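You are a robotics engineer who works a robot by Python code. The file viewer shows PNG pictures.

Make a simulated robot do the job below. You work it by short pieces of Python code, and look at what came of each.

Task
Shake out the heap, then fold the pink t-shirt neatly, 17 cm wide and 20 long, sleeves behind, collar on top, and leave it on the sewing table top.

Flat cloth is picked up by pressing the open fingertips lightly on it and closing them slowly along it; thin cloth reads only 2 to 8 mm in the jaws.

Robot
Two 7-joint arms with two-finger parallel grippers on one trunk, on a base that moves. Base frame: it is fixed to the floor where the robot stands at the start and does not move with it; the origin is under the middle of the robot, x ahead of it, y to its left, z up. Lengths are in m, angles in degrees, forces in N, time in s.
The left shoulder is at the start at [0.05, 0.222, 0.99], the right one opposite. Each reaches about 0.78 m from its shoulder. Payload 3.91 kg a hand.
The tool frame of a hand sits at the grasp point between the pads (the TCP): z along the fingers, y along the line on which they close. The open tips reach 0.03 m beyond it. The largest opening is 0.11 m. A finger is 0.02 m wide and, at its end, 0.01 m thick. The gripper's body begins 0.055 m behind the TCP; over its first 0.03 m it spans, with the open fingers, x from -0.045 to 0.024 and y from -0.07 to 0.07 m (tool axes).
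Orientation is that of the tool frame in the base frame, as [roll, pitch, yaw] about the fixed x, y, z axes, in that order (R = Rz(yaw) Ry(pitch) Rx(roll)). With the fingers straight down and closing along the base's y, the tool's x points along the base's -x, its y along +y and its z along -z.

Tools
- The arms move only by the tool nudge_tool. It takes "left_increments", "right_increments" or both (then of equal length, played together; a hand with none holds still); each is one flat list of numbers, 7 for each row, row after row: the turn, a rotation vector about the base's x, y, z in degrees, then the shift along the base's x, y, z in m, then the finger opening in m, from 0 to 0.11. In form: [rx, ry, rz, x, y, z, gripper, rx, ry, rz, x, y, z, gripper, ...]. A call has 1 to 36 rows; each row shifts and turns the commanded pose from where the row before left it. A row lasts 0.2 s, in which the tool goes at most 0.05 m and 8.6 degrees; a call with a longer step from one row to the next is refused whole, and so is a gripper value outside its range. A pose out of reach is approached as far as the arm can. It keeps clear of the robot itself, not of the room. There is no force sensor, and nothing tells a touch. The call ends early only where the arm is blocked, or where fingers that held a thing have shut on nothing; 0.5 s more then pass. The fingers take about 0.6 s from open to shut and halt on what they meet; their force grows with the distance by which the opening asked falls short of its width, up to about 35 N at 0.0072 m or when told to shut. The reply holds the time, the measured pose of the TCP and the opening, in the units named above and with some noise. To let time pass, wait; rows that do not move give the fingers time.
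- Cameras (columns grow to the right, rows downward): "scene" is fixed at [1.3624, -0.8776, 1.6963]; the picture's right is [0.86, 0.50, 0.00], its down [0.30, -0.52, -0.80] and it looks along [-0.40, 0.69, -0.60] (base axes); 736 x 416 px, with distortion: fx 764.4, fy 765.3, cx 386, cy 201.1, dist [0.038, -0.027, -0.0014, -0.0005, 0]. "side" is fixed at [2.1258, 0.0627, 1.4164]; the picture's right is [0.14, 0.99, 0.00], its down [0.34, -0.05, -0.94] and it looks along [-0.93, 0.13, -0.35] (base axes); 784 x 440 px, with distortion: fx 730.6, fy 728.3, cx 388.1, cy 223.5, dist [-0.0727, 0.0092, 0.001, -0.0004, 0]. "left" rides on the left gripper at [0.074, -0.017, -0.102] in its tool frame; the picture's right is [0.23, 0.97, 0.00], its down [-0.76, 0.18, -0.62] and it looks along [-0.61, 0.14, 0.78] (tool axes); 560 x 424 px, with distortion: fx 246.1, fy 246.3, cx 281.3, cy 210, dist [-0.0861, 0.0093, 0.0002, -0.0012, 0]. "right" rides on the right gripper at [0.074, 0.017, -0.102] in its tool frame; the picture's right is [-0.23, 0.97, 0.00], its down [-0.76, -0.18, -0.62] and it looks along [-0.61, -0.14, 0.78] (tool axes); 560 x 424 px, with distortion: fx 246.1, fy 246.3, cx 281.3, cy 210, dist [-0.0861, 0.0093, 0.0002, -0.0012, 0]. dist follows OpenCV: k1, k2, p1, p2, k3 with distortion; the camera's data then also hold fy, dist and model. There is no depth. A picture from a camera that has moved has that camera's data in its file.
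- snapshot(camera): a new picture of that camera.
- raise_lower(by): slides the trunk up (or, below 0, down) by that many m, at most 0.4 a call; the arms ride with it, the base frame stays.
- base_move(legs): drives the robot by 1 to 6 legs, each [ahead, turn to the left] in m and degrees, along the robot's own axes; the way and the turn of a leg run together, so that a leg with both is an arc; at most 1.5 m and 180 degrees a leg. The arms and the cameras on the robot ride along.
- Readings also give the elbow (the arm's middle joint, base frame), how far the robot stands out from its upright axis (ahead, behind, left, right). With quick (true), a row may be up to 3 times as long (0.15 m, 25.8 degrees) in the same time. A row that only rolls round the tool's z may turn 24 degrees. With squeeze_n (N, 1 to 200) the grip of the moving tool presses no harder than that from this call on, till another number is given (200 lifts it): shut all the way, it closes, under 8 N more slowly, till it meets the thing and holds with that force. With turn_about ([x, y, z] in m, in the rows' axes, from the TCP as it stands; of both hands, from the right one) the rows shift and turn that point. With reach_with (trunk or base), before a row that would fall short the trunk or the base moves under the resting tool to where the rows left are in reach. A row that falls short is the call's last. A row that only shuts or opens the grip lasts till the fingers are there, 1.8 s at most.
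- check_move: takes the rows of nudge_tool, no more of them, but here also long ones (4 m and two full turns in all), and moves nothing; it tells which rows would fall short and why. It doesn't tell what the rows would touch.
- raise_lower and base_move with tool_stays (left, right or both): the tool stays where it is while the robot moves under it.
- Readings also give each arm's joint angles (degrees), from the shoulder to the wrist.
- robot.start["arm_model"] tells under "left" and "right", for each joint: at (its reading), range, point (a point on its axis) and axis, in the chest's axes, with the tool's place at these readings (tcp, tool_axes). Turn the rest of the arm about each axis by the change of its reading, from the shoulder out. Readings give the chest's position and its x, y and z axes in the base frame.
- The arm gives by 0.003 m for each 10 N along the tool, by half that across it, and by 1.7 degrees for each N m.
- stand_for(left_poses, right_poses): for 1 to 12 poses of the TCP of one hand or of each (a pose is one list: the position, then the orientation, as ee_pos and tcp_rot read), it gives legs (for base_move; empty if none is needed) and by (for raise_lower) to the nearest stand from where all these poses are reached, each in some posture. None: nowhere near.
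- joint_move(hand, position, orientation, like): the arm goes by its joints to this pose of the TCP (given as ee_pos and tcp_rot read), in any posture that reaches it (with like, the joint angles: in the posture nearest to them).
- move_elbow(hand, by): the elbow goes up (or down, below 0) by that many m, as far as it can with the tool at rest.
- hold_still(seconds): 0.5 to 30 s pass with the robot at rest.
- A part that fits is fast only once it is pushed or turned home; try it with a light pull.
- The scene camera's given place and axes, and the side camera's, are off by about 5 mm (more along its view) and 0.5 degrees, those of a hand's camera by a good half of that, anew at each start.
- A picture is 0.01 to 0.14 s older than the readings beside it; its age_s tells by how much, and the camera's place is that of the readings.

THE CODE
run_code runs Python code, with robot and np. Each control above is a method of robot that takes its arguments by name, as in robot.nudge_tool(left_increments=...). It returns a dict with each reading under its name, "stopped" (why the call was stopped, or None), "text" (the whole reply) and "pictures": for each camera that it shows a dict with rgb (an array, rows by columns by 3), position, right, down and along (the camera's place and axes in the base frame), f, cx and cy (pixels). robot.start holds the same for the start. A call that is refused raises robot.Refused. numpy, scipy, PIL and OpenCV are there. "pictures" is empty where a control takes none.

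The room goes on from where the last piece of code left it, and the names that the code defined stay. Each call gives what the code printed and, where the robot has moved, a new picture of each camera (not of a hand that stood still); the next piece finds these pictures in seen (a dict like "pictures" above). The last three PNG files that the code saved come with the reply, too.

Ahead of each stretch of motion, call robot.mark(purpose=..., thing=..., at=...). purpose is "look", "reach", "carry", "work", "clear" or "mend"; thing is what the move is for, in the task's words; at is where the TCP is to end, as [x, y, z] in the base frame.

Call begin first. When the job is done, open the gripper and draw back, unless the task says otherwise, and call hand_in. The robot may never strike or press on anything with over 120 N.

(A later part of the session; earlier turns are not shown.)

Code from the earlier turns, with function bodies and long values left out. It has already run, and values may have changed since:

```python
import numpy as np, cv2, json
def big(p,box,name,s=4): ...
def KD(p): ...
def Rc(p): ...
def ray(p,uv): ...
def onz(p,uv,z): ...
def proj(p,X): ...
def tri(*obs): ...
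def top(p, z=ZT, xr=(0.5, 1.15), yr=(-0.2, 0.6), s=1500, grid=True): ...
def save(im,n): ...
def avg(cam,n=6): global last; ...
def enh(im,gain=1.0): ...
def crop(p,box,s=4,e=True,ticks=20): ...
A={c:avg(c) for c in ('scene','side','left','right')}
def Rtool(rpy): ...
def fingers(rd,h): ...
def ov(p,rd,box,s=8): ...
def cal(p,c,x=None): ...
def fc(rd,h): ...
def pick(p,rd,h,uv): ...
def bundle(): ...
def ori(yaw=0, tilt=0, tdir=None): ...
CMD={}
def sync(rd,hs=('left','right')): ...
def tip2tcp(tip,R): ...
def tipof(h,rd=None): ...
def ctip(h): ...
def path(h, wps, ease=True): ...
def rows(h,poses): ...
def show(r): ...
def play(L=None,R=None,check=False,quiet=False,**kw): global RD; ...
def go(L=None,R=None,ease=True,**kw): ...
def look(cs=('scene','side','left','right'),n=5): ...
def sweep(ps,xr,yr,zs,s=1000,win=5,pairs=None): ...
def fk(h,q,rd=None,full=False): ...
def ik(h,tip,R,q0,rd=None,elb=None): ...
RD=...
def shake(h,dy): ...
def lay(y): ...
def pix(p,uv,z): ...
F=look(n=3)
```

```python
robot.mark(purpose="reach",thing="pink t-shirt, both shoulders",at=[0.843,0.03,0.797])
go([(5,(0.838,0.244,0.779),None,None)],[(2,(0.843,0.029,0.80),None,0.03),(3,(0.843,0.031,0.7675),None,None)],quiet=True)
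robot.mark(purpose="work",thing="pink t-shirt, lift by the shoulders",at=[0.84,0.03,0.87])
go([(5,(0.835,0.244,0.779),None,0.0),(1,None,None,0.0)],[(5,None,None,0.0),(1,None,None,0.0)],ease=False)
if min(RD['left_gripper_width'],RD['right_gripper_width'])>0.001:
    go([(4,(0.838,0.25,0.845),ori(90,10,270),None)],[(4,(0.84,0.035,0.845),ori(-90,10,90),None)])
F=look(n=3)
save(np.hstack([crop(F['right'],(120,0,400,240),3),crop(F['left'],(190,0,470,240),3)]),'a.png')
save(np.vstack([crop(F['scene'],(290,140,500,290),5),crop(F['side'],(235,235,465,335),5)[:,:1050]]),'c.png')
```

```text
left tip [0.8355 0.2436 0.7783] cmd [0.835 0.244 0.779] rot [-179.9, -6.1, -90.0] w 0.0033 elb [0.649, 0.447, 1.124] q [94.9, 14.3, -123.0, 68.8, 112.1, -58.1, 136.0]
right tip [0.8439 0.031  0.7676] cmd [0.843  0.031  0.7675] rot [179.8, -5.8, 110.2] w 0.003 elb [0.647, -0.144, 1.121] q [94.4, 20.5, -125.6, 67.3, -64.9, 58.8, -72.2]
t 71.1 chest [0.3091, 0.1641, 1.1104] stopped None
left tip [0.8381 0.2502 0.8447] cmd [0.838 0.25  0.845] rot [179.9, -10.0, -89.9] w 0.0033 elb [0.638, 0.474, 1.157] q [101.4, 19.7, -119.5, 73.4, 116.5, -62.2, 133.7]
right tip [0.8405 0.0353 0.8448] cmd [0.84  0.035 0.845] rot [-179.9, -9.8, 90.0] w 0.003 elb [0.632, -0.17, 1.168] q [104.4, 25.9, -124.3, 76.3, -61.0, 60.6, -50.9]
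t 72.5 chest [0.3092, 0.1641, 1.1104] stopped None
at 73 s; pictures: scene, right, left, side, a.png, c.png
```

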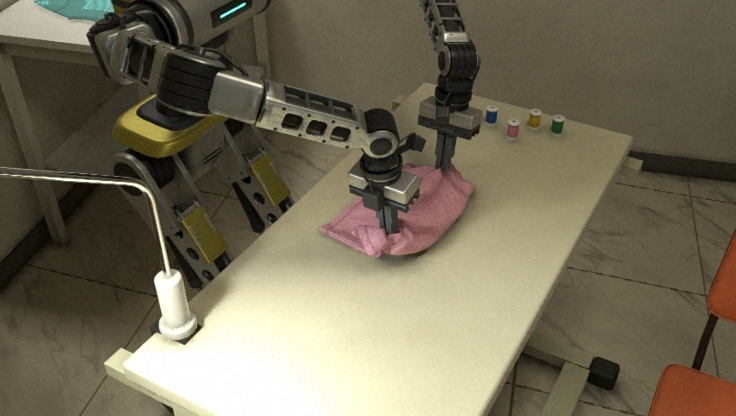

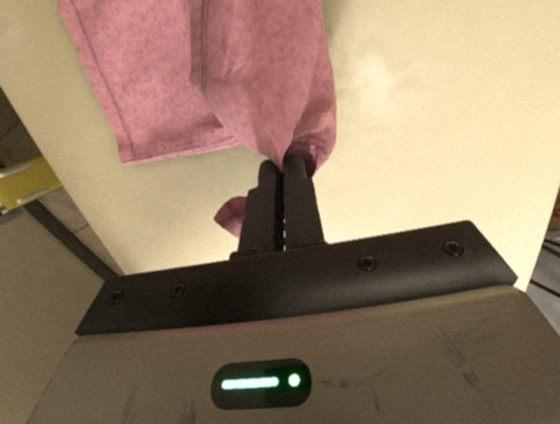

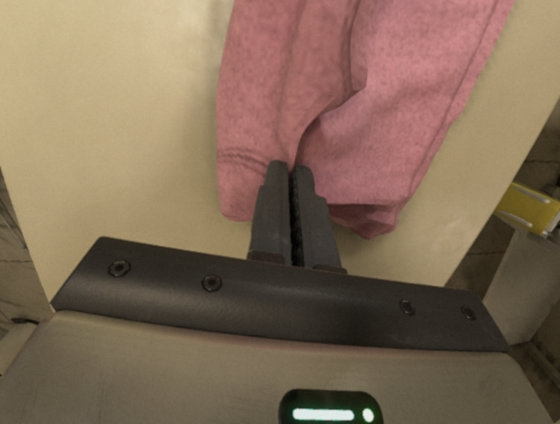

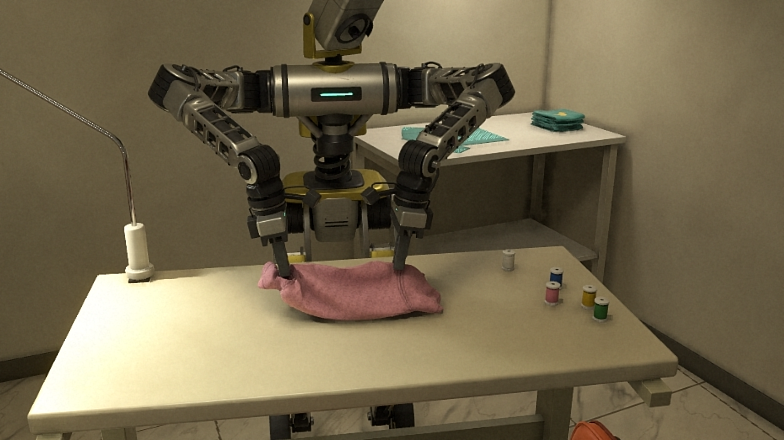

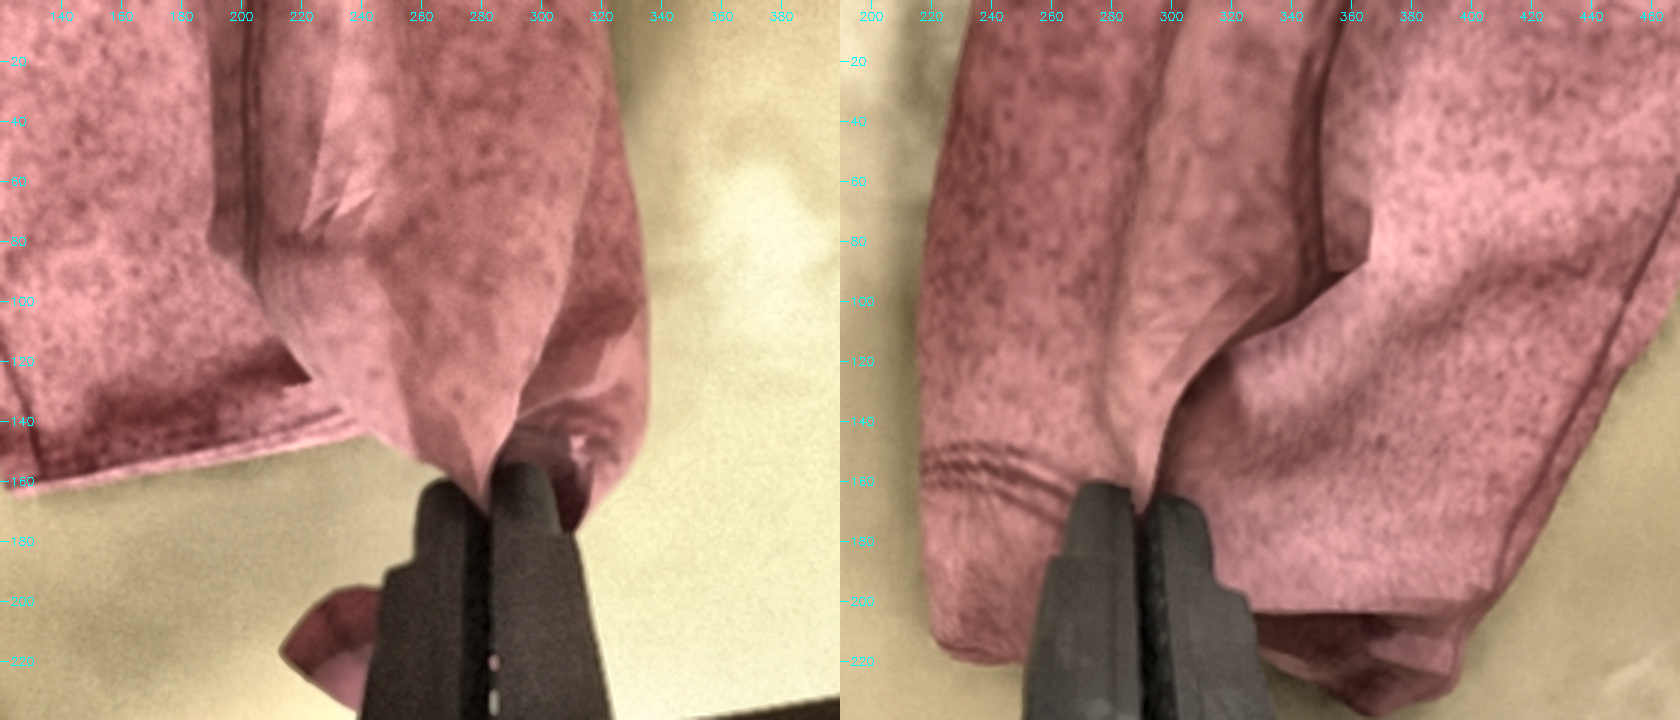

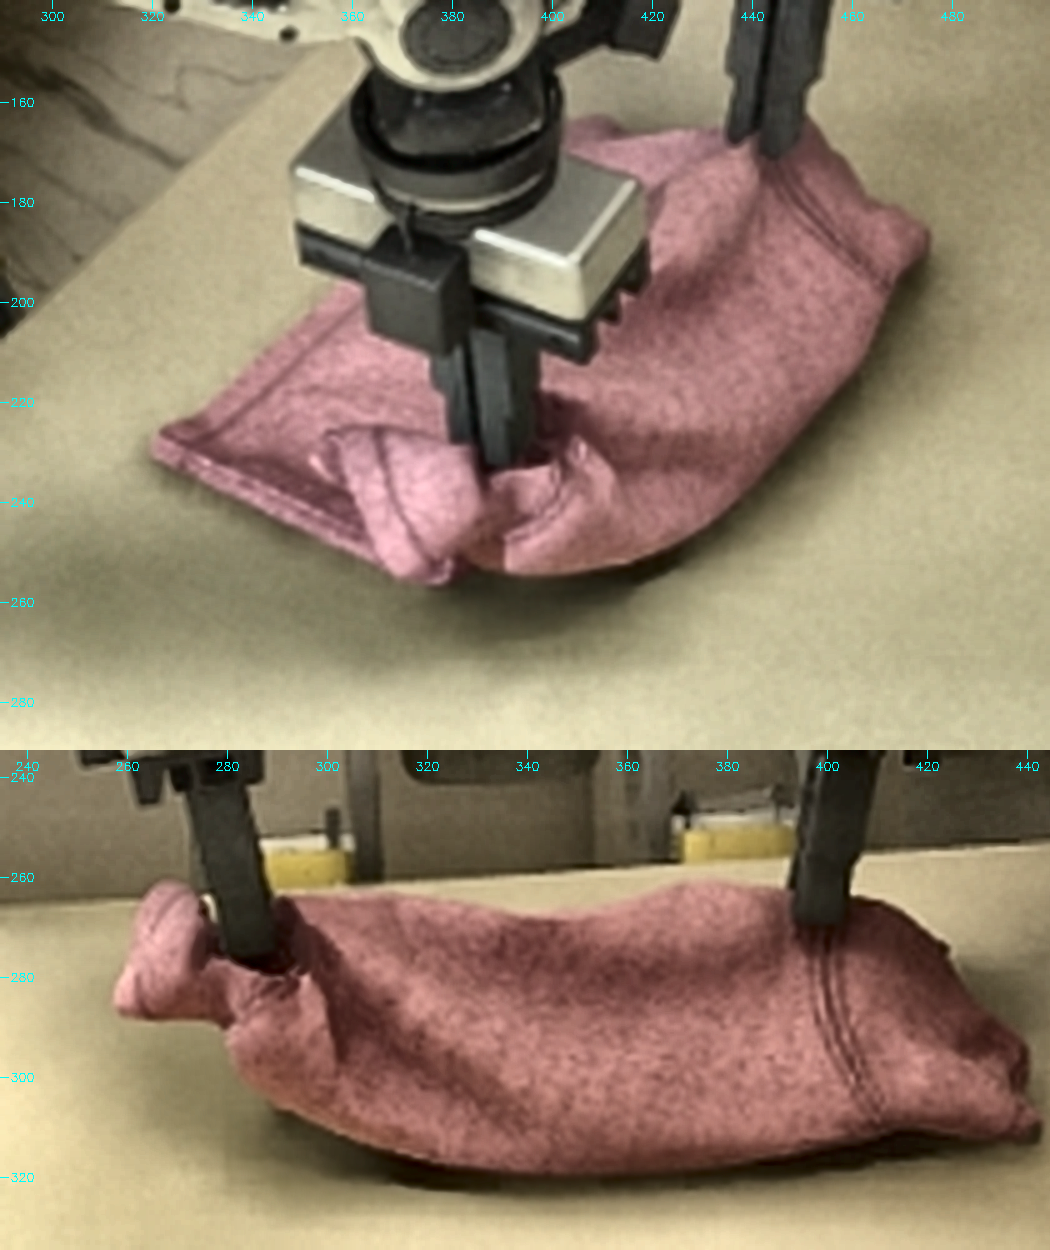

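```python
robot.mark(purpose="work",thing="pink t-shirt, lift by the shoulders and shake out",at=[0.78,0.28,1.19])
L=[(11,(0.78,0.281,1.16),ori(90,14,270),None)];R=[(11,(0.78,0.059,1.16),ori(-90,14,90),None)]
go(L,R,check=True); go(L,R)
F=look(n=2)
save(crop(F['side'],(245,70,465,280),5),'a.png')
save(crop(F['scene'],(310,0,470,230),5),'c.png')
```

```text
left_increments 11 max step 0.038 0.4
right_increments 11 max step 0.038 0.4
every row is in reach
left tip [0.7795 0.2809 1.1599] cmd [0.78  0.281 1.16 ] rot [-180.0, -13.9, -89.9] w 0.0033 elb [0.565, 0.507, 1.287] q [131.4, 27.0, -106.6, 70.8, 133.8, -95.7, 134.3]
right tip [0.781  0.0588 1.1603] cmd [0.78  0.059 1.16 ] rot [-179.6, -13.7, 90.3] w 0.003 elb [0.565, -0.168, 1.298] q [134.3, 25.6, -111.8, 70.6, -42.4, 93.9, -46.7]
t 75.5 chest [0.3092, 0.164, 1.1103] stopped None
at 76 s; pictures: scene, right, left, side, a.png, c.png
```

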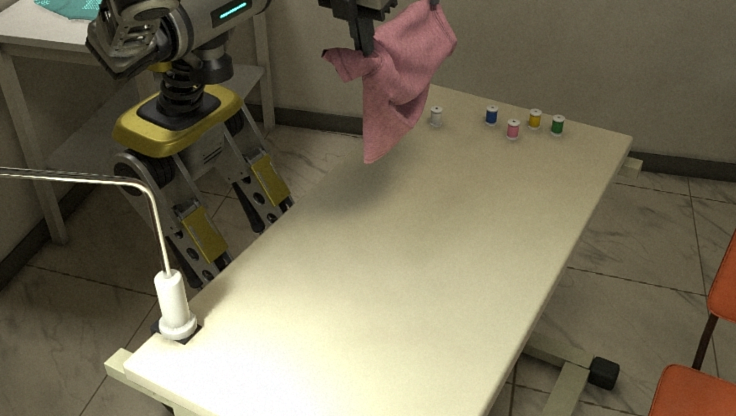

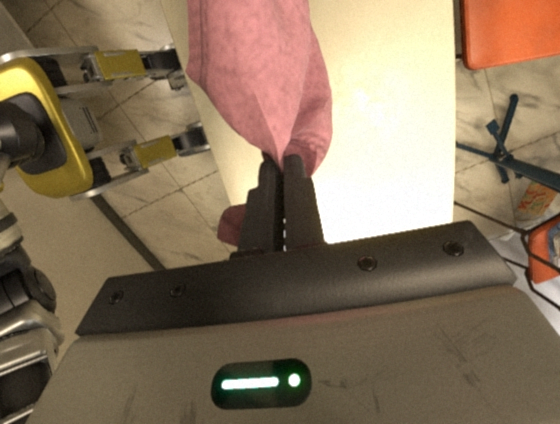

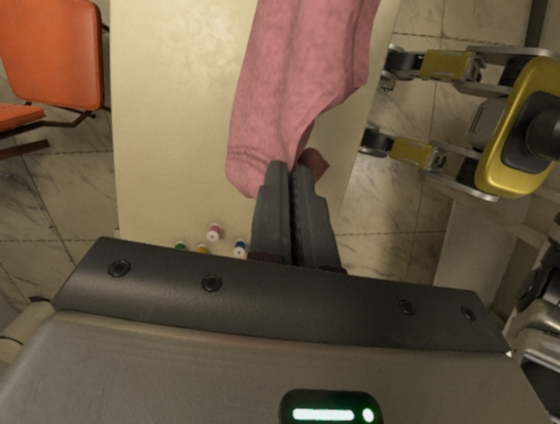

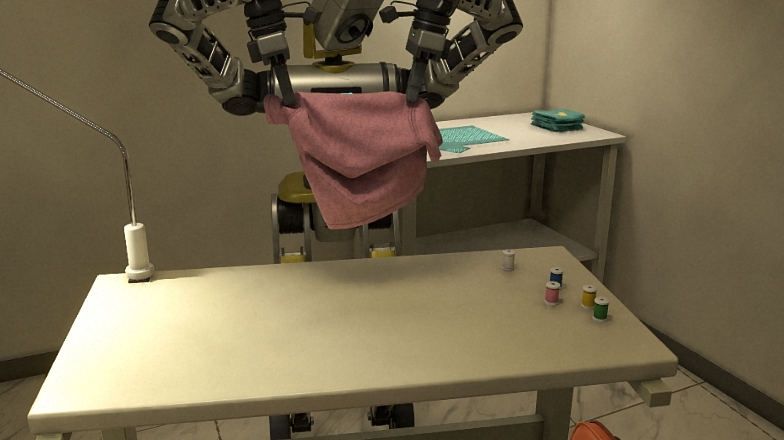

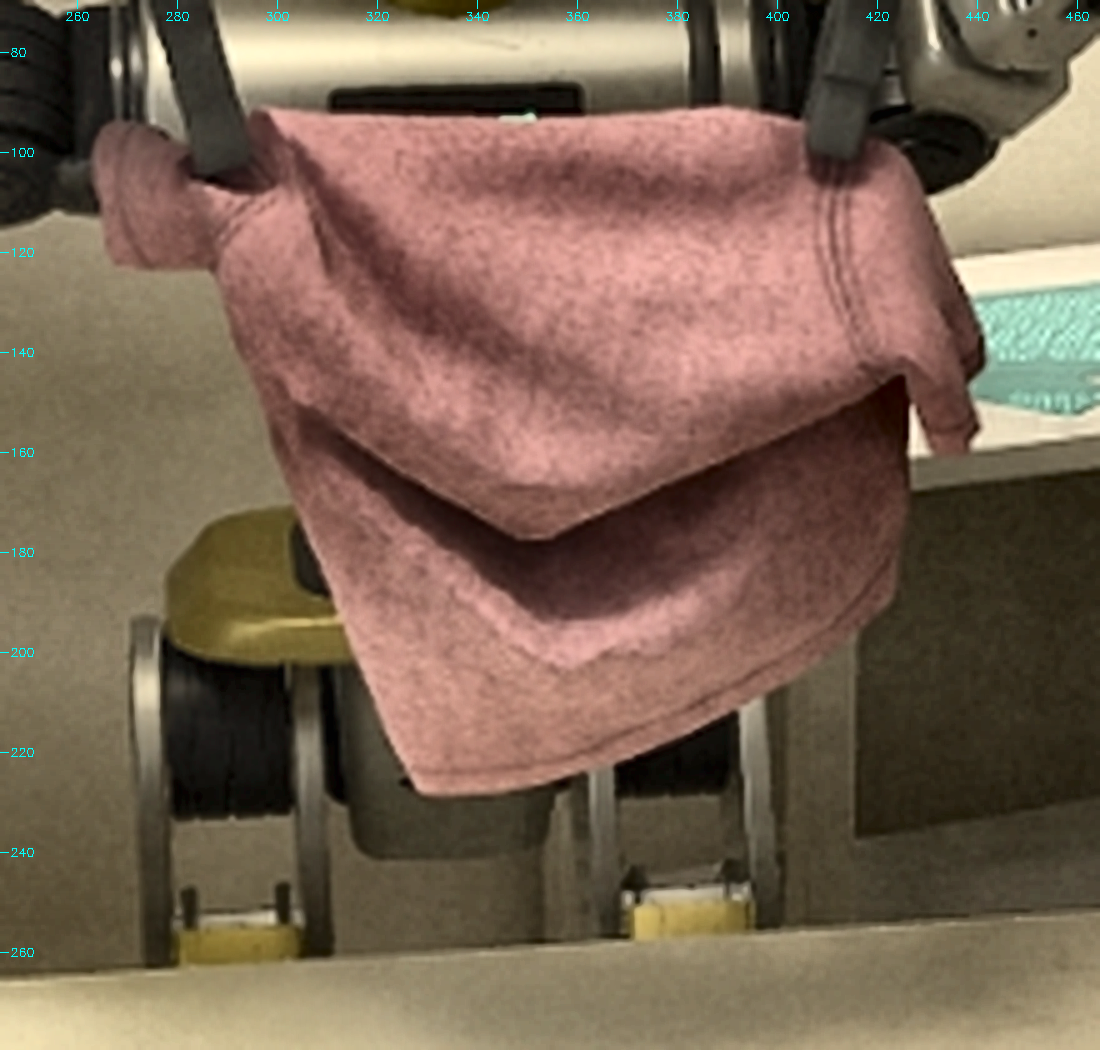

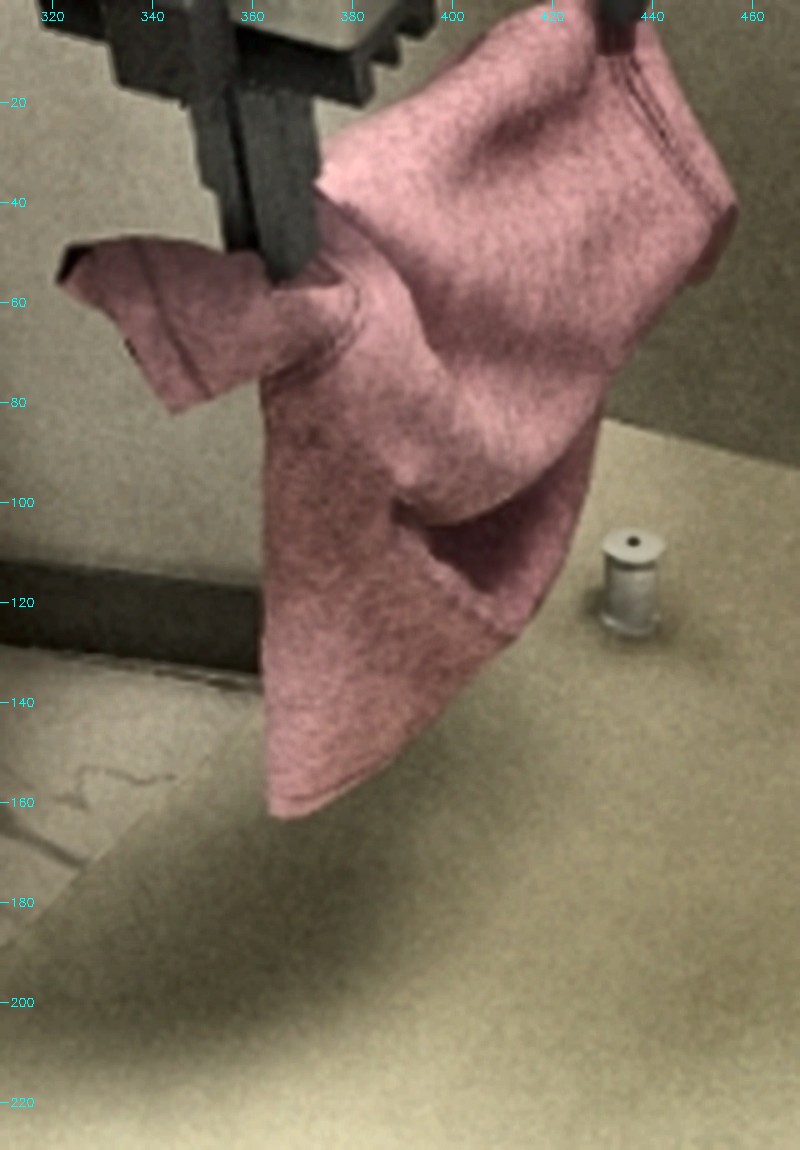

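```python
Ac={c:cal(A[c],c) for c in A}
print('lamp',tri((Ac['scene'],(143,188)),(Ac['side'],(122,147))),tri((Ac['scene'],(168,274)),(Ac['side'],(134,226))))
for x in (0.62,0.64):
    for uv in ((60,107),(2,72)):
        d=ray(Ac['side'],uv)[0];o=Ac['side']['position'];X=o+d*(x-o[0])/d[0];print(X.round(3),proj(Ac['scene'],X).round())
print('knee',tri((F['left'],(395,63)),(F['right'],(175,62))),tri((F['left'],(487,133)),(F['right'],(62,130))))
robot.mark(purpose="carry",thing="pink t-shirt, lay it back-up along the table",at=[0.905,0.32,0.81])
r=robot.base_move(legs=[[0.07,0]]); RD=r; sync(r); show(r); print(r['stands out'])
def pair(m,ang,half=0.111):
    d=np.array([-np.sin(np.radians(ang)),np.cos(np.radians(ang)),0])*half; return np.array(m)+d,np.array(m)-d
W=[(4,(0.825,0.11,1.13),-30,ori(60,8,290),ori(-120,18,60)),(4,(0.80,0.04,1.10),-62,ori(28,16,300),ori(-152,20,28)),(4,(0.795,-0.01,1.06),-90,ori(0,24,305),ori(-180,22,0)),
   (4,(0.795,0.08,0.995),-90,ori(0,16,300),None),(6,(0.795,0.22,0.865),-90,ori(0,5,290),None),(5,(0.795,0.32,0.78),-90,ori(0),ori(-180,20,0))]
L=[(n,pair(m,a_)[0],Rl,None) for n,m,a_,Rl,Rr in W]; R=[(n,pair(m,a_)[1],Rr,None) for n,m,a_,Rl,Rr in W]
c=go(L,R,check=True)
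```

```text
lamp (array([ 0.6219, -0.2865,  1.0494]), [array([0. , 0.4]), array([ 0.1, -0.2])]) (array([ 0.6264, -0.2802,  0.8794]), [array([0.1, 1.4]), array([ 0.5, -0.9])])
[ 0.62  -0.399  1.136] [[ 64. 178.]]
[ 0.62  -0.501  1.209] [[-27. 168.]]
[ 0.64  -0.393  1.139] [[ 78. 177.]]
[ 0.64  -0.493  1.212] [[ -9. 168.]]
knee (array([0.6695, 0.1691, 0.9977]), [array([-2.3, -0.7]), array([-2.4,  0.4])]) (array([0.1983, 0.174 , 0.6972]), [array([6.7, 0.5]), array([ 5.8, -2.9])])
left tip [0.8501 0.2804 1.1593] cmd [0.8501 0.2804 1.1593] rot [179.9, -13.9, -90.0] w 0.0033 elb [0.636, 0.507, 1.287] q [131.3, 26.9, -106.7, 70.7, 133.8, -95.6, 134.3]
right tip [0.8504 0.0586 1.1595] cmd [0.8504 0.0586 1.1595] rot [-179.9, -13.8, 90.0] w 0.003 elb [0.633, -0.169, 1.298] q [134.4, 25.9, -111.8, 71.1, -42.6, 93.4, -46.4]
t 77.0 chest [0.379, 0.1648, 1.1103] stopped None
[0.53, 0.29, 0.41, 0.41]
left_increments 27 max step 0.032 8.3
right_increments 27 max step 0.033 8.0
every row is in reach
at 77 s; pictures: scene, right, left, side
```

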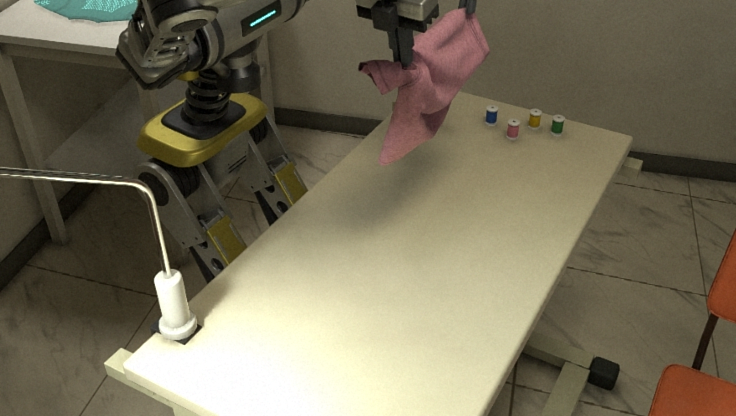

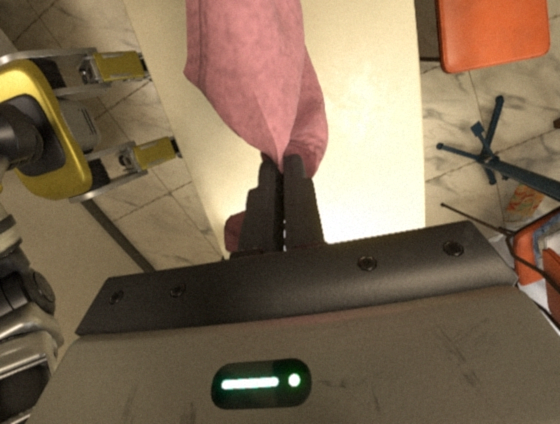

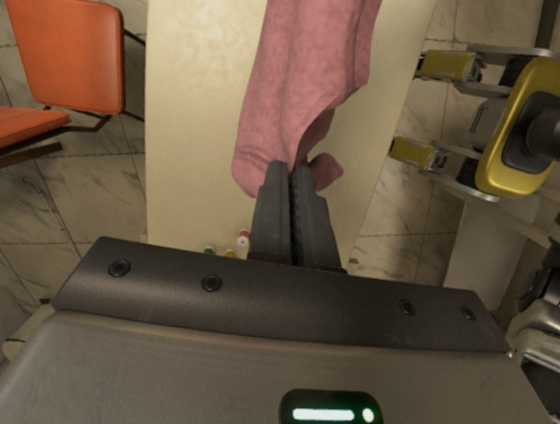

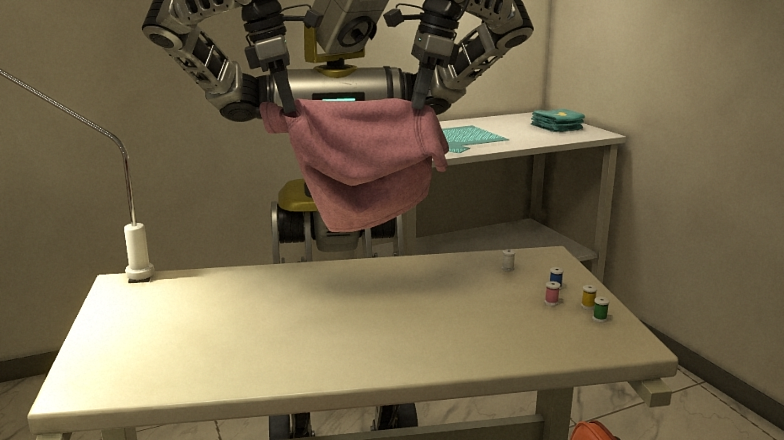

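```python
LAMP=np.array([(0.626,-0.28,0.76),(0.622,-0.287,1.05),(0.63,-0.396,1.137),(0.63,-0.5,1.21)])
def lampdist(rd=None):
    rd=rd or RD
    P,Q,pts=fk('right',rd['right_joint angles'],rd,True)
    arm=np.vstack([np.linspace(pts[1],pts[3],15),np.linspace(pts[3],pts[5],15),np.linspace(pts[5],P,8)])
    lp=np.vstack([np.linspace(LAMP[i],LAMP[i+1],25) for i in range(3)])
    return np.linalg.norm(arm[:,None]-lp[None],axis=2).min().round(3)
PL,PR=path('left',L),path('right',R)
robot.mark(purpose="carry",thing="pink t-shirt, lay it back-up along the table",at=[0.905,0.32,0.81])
r=play(PL[:8],PR[:8]); d=lampdist(); print('lamp',d)
if not r['stopped'] and d>0.15:
    r=play(PL[8:],PR[8:]); print('lamp',lampdist())
F=look(n=2)
save(np.vstack([crop(F['scene'],(290,140,500,300),5),crop(F['side'],(245,235,455,345),5)]),'a.png')
```

```text
left tip [0.8978 0.0917 1.0998] cmd [0.898  0.0921 1.1   ] rot [-164.0, 0.7, -152.1] w 0.003 elb [0.688, 0.363, 1.252] q [119.2, -1.3, -99.1, 53.2, 120.6, -84.0, 82.1]
right tip [ 0.7022 -0.0119  1.1001] cmd [ 0.702  -0.0121  1.1   ] rot [-180.0, -20.0, 27.8] w 0.003 elb [0.517, -0.304, 1.252] q [151.8, 59.9, -110.1, 129.8, -58.4, 82.8, 40.2]
t 79.2 chest [0.3791, 0.1649, 1.1096] stopped None
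lamp 0.186
left tip [0.9061 0.3206 0.7803] cmd [0.906 0.32  0.78 ] rot [179.8, 0.0, 180.0] w 0.003 elb [0.707, 0.492, 1.119] q [93.7, 23.4, -119.2, 72.5, 102.4, -65.0, 45.1]
right tip [0.684  0.3207 0.7802] cmd [0.684 0.32  0.78 ] rot [-180.0, -19.9, 0.0] w 0.003 elb [0.699, 0.072, 1.103] q [90.1, -21.8, -113.7, 91.9, -109.4, 75.5, 120.5]
t 83.5 chest [0.3791, 0.1647, 1.1107] stopped None
lamp 0.296
at 84 s; pictures: scene, right, left, side, a.png
```

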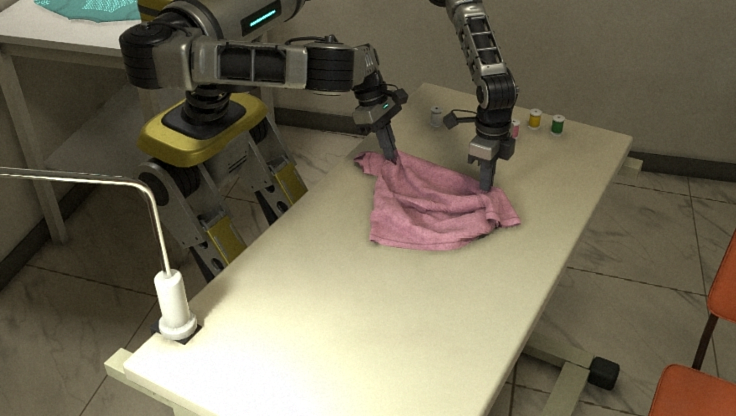

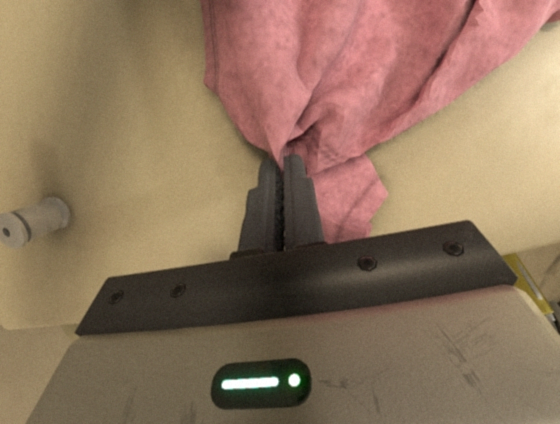

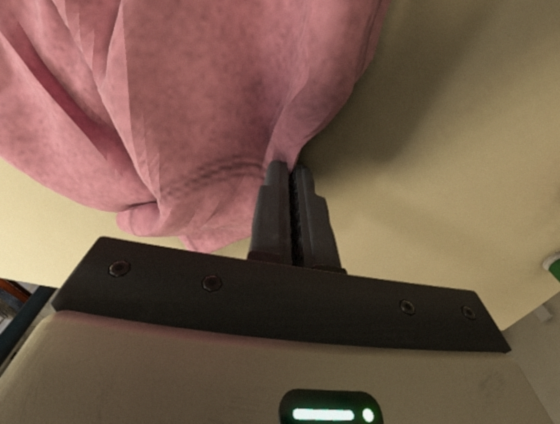

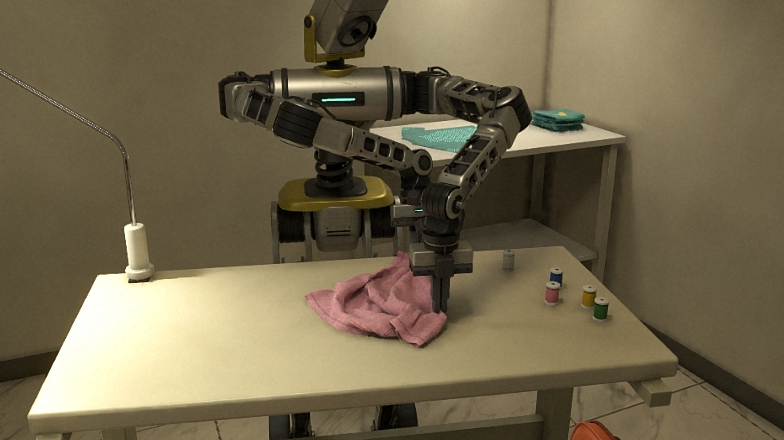

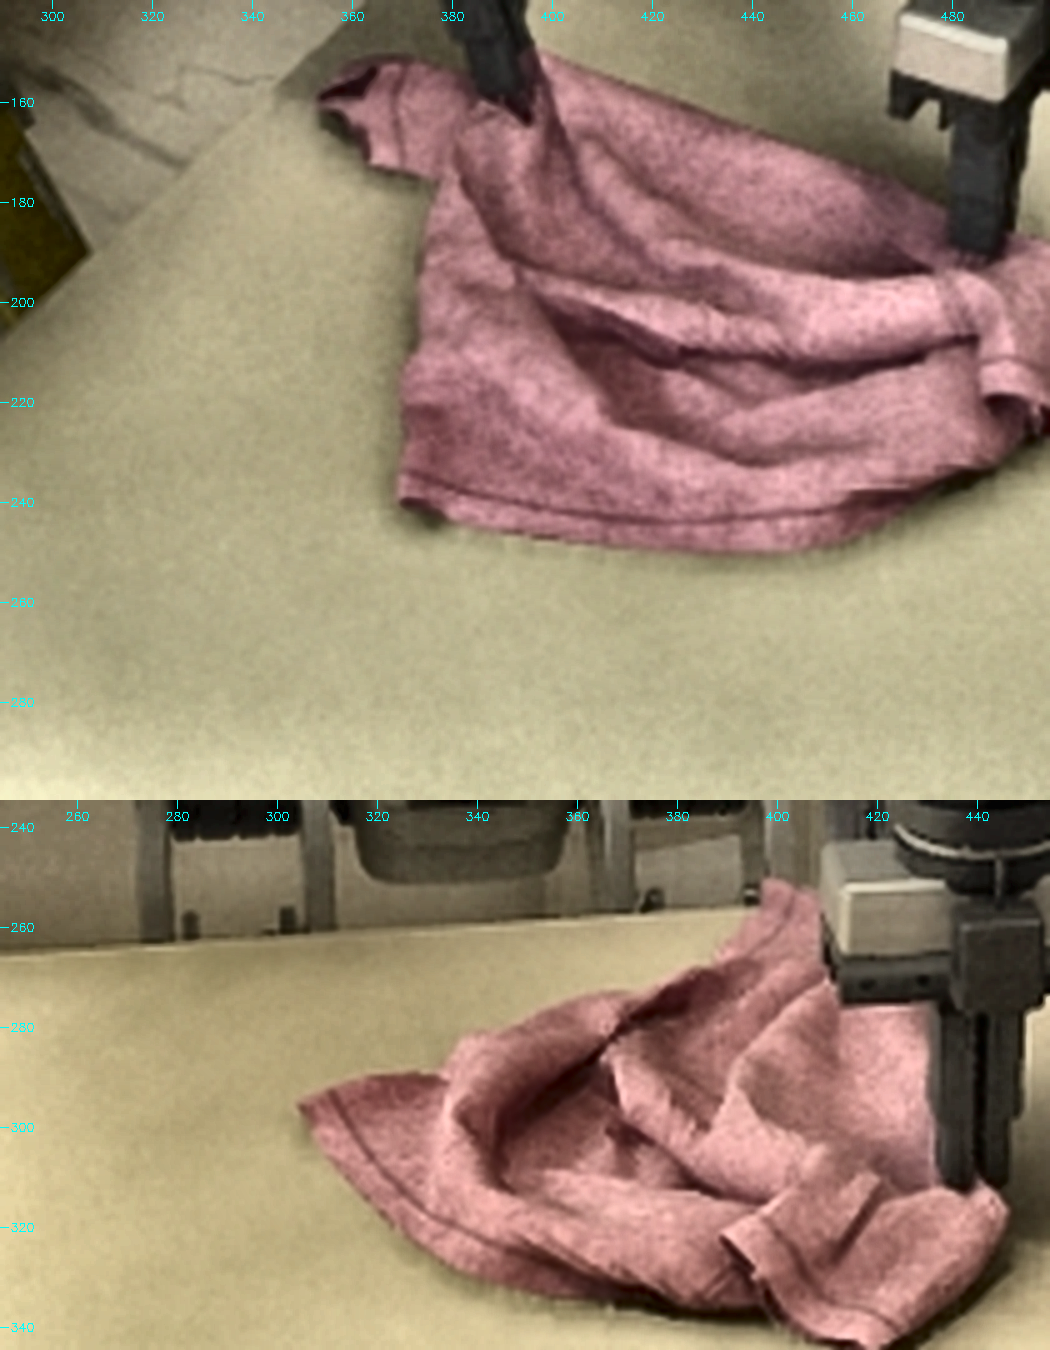

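```python
robot.mark(purpose="clear",thing="pink t-shirt",at=[0.905,0.32,0.85])
play([(ctip('left'),CMD['left'][1],0.035)],[(ctip('right'),CMD['right'][1],0.035)],quiet=True)
L=[(2,(0.906,0.322,0.825),None,None),(10,(0.93,0.33,0.885),ori(70,10,0),0.045)]
R=[(2,(0.68,0.318,0.825),None,None),(10,(0.90,0.10,0.89),ori(-105,12,20),0.045)]
c=go(L,R,check=True)
robot.mark(purpose="reach",thing="pink t-shirt, far cuff and far hem corner",at=[0.93,0.33,0.91])
if 'every row is in reach' in c['text']: go(L,R)
F=look(n=4)
save(np.hstack([enh(top(F[c],0.775,(0.58,1.06),(0.0,0.42),1700)) for c in ('left','right')]),'a.png')
save(np.vstack([crop(F['scene'],(340,135,540,270),5),crop(F['side'],(275,245,475,355),5)]),'b.png')
```

```text
left_increments 12 max step 0.024 7.1
right_increments 12 max step 0.041 7.5
every row is in reach
left tip [0.9296 0.3297 0.8846] cmd [0.93  0.33  0.885] rot [-170.8, 3.3, -109.8] w 0.044 elb [0.686, 0.513, 1.188] q [109.0, 27.8, -121.6, 82.0, 103.1, -64.5, 118.4]
right tip [0.9008 0.1001 0.8903] cmd [0.9  0.1  0.89] rot [170.3, -6.9, 75.6] w 0.0437 elb [0.708, -0.158, 1.152] q [99.8, 23.9, -104.5, 87.6, -88.7, 71.2, -10.7]
t 87.0 chest [0.3791, 0.1648, 1.1095] stopped None
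at 87 s; pictures: scene, right, left, side, a.png, b.png
```

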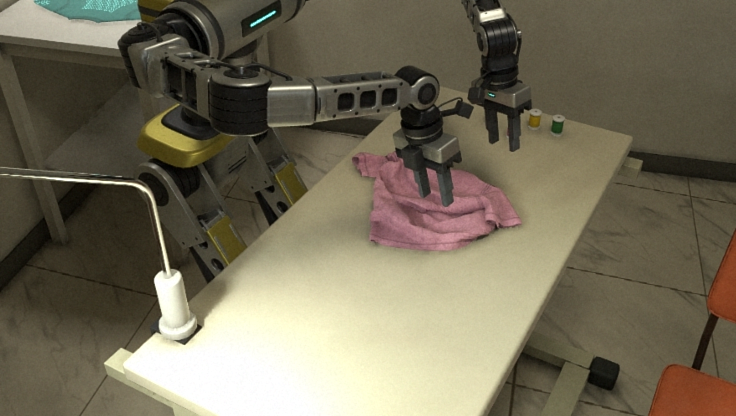

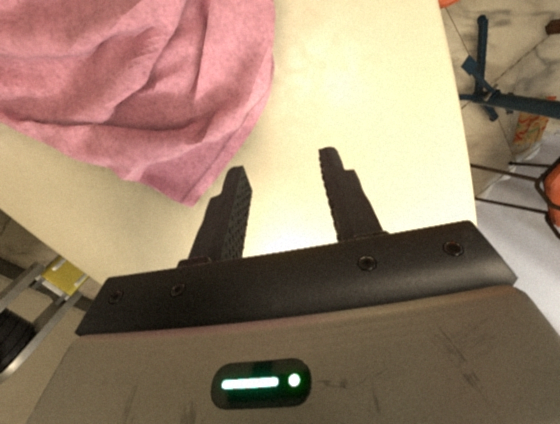

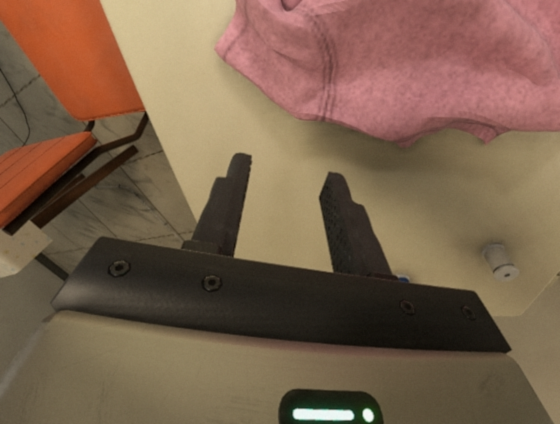

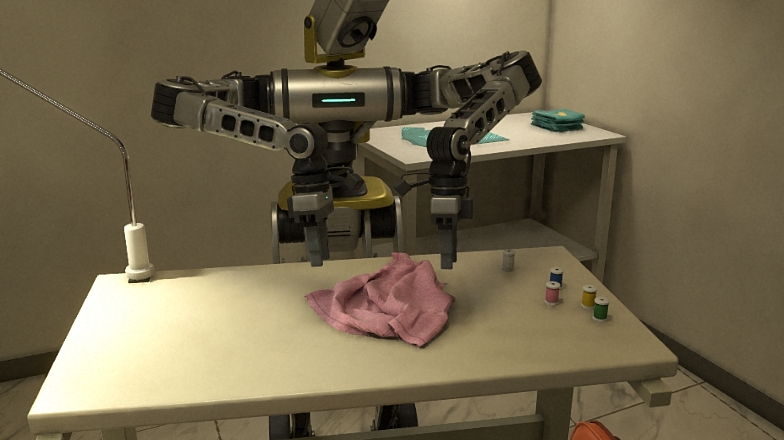

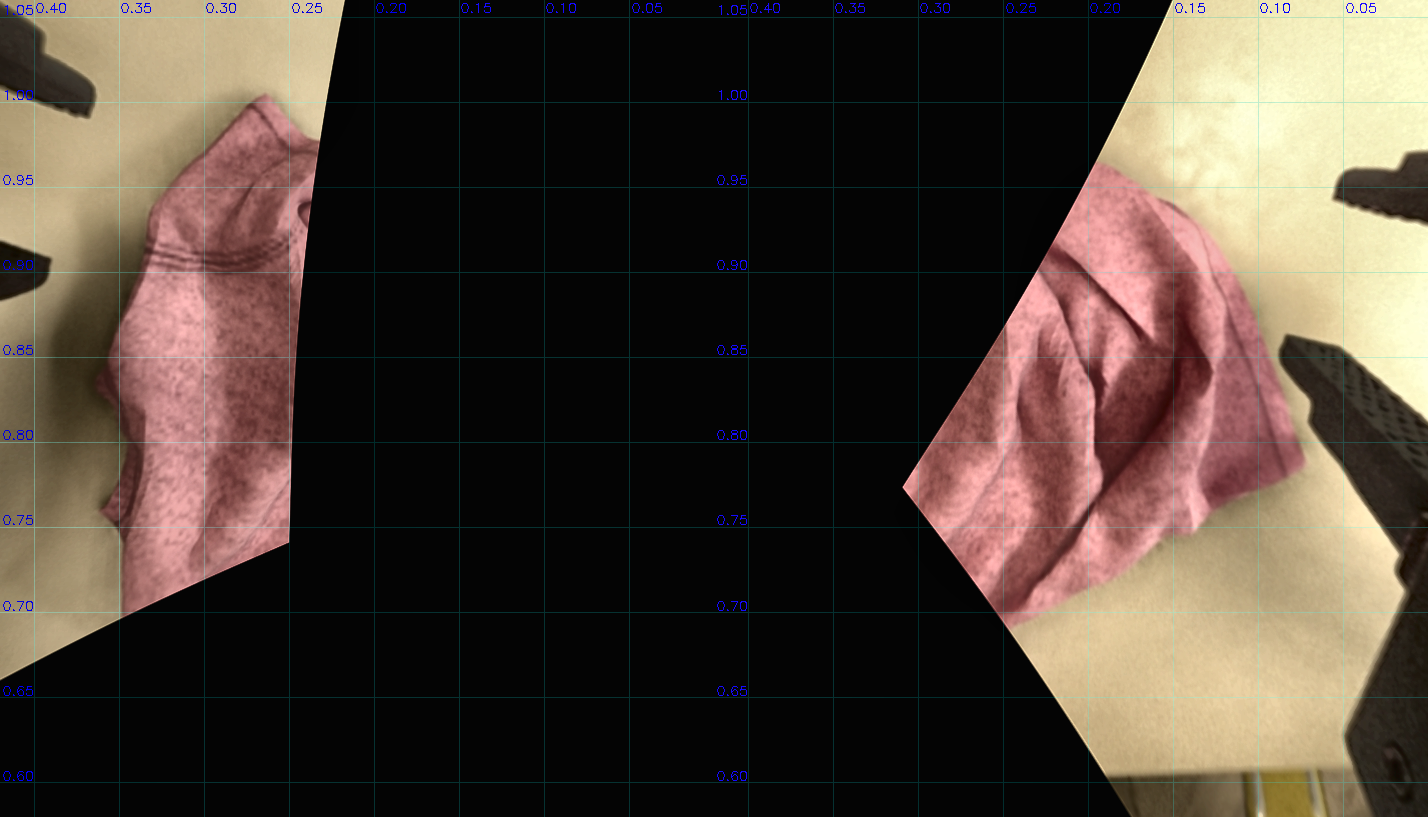

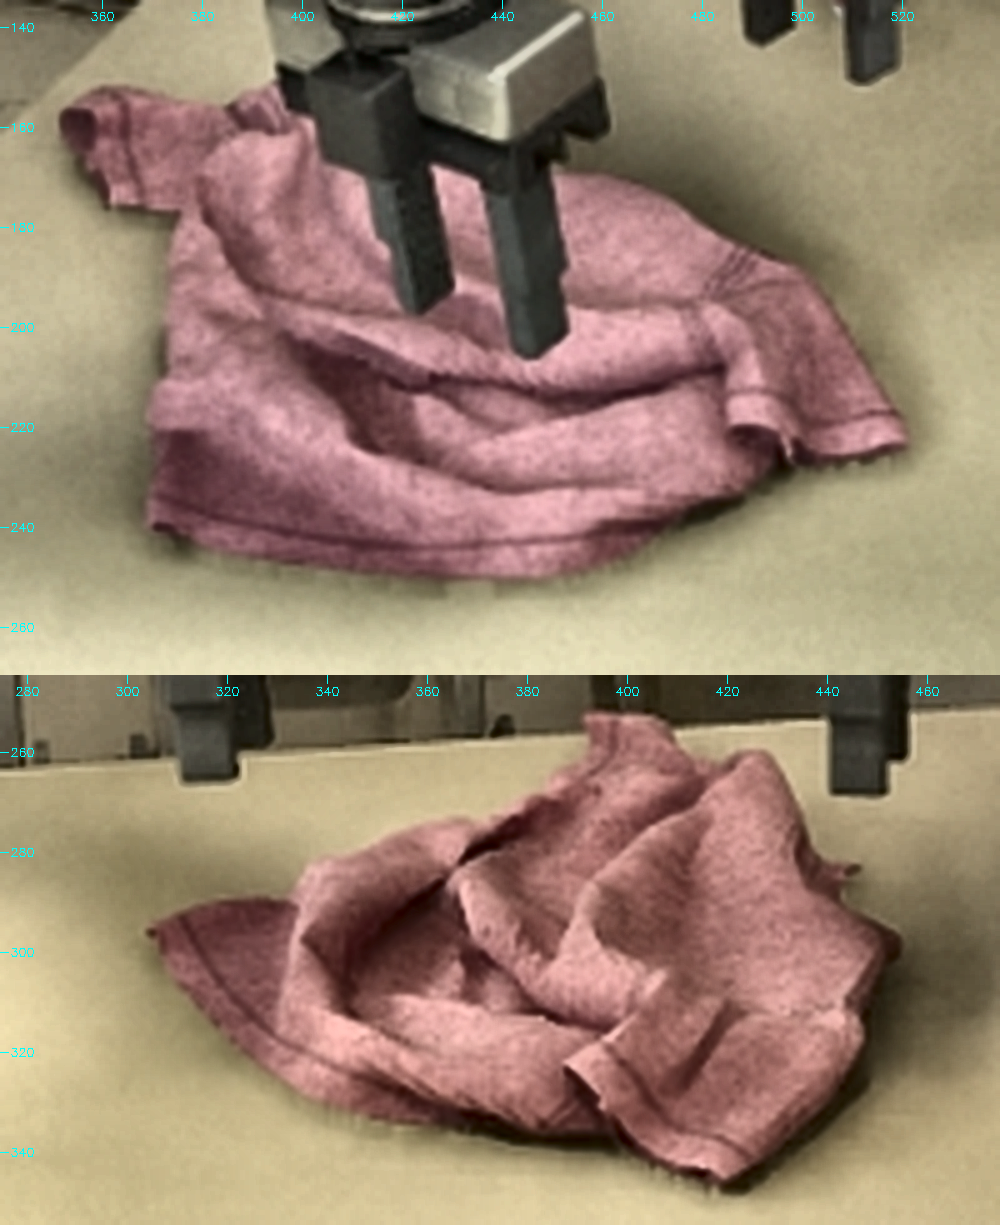

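```python
print('near cuff',tri((F['scene'],(362,175)),(F['side'],(392,256))), onz(F['scene'],[(352,158),(362,175),(376,176)],0.775))
print('near hem',tri((F['scene'],(369.5,239.5)),(F['side'],(304,296)),(F['right'],(193,205))))
L=[(19,(0.655,0.33,0.87),ori(-88,0),0.04)]
R=[(12,(0.79,0.08,0.84),ori(-70,0),0.04)]
c=go(L,R,check=True)
robot.mark(purpose="reach",thing="pink t-shirt, near cuff and near hem corner",at=[0.64,0.32,0.80])
if 'every row is in reach' in c['text']: go(L,R)
print(lampdist())
F=look(n=4)
save(np.hstack([enh(top(F['left'],0.775,(0.58,0.80),(0.18,0.40),3500)),enh(top(F['right'],0.767,(0.68,0.90),(0.0,0.18),3500))]),'a.png')
save(np.hstack([crop(F['scene'],(340,135,420,195),10,True,10),crop(F['side'],(375,235,455,295),10,True,10)]),'b.png')
```

```text
near cuff (array([0.6477, 0.2594, 0.7729]), [array([ 0.1, -7.2]), array([-3.2,  6.1])]) [[0.61093116 0.27731275 0.775     ]
 [0.66303306 0.23403794 0.775     ]
 [0.69005653 0.24598821 0.775     ]]
near hem (array([0.7833, 0.0695, 0.767 ]), [array([0.9, 0.7]), array([0.3, 0.1]), array([-1.2,  1.8])])
left_increments 19 max step 0.018 8.3
right_increments 19 max step 0.013 3.1
every row is in reach
left tip [0.6542 0.3301 0.8699] cmd [0.655 0.33  0.87 ] rot [-179.9, 0.0, 91.8] w 0.0411 elb [0.622, 0.599, 1.189] q [115.0, 48.2, -121.4, 140.6, 91.4, -69.7, -1.0]
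right tip [0.7906 0.08   0.8406] cmd [0.79 0.08 0.84] rot [179.9, -0.2, 110.0] w 0.0407 elb [0.699, -0.183, 1.139] q [97.7, 29.0, -108.6, 105.1, -87.2, 73.7, -35.0]
t 91.2 chest [0.379, 0.1648, 1.1097] stopped None
0.154
Traceback (most recent call last):
  File "code39", line 11, in <module>
    save(np.hstack([enh(top(F['left'],0.775,(0.58,0.80),(0.18,0.40),3500)),enh(top(F['right'],0.767,(0.68,0.90),(0.0,0.18),3500))]),'a.png')
         ~~~~~~~~~^^^^^^^^^^^^^^^^^^^^^^^^^^^^^^^^^^^^^^^^^^^^^^^^^^^^^^^^^^^^^^^^^^^^^^^^^^^^^^^^^^^^^^^^^^^^^^^^^^^^^^^^^^^^^^^^^
ValueError: all the input array dimensions except for the concatenation axis must match exactly, but along dimension 0, the array at index 0 has size 771 and the array at index 1 has size 770
at 91 s; pictures: scene, right, left, side
```

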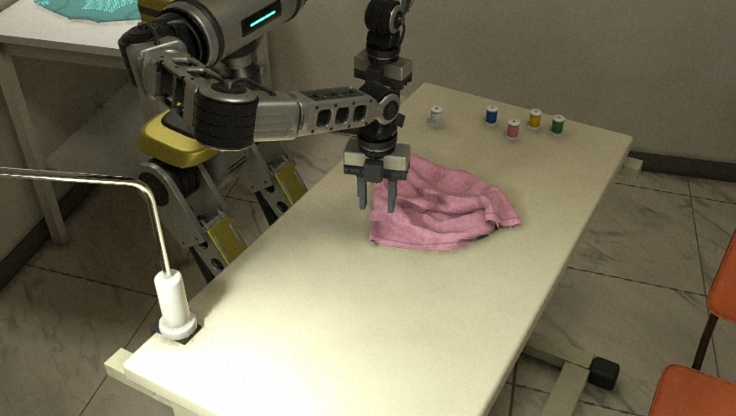

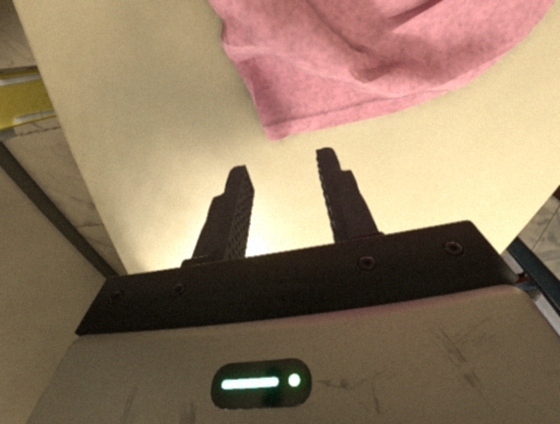

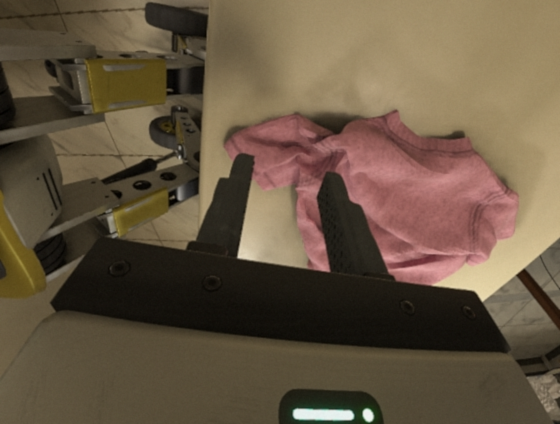

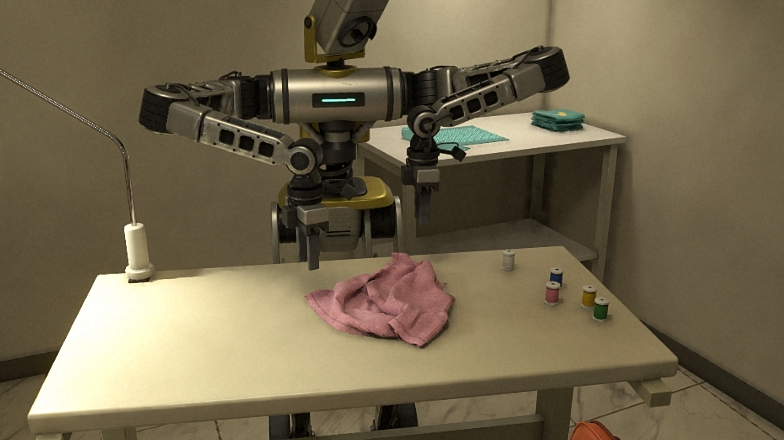

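```python
def hs(ims):
    h=max(i.shape[0] for i in ims); return np.hstack([np.pad(i,((0,h-i.shape[0]),(0,0),(0,0))) for i in ims])
def vs(ims):
    w=max(i.shape[1] for i in ims); return np.vstack([np.pad(i,((0,0),(0,w-i.shape[1]),(0,0))) for i in ims])
save(hs([enh(top(F['left'],0.778,(0.58,0.80),(0.18,0.40),3500)),enh(top(F['right'],0.767,(0.68,0.90),(0.0,0.18),3500))]),'a.png')
save(crop(F['left'],(210,90,400,210),7,True,10),'b.png')
save(crop(F['side'],(375,235,455,295),10,True,10),'c.png')
```

```text
at 91 s; pictures: a.png, b.png, c.png
```

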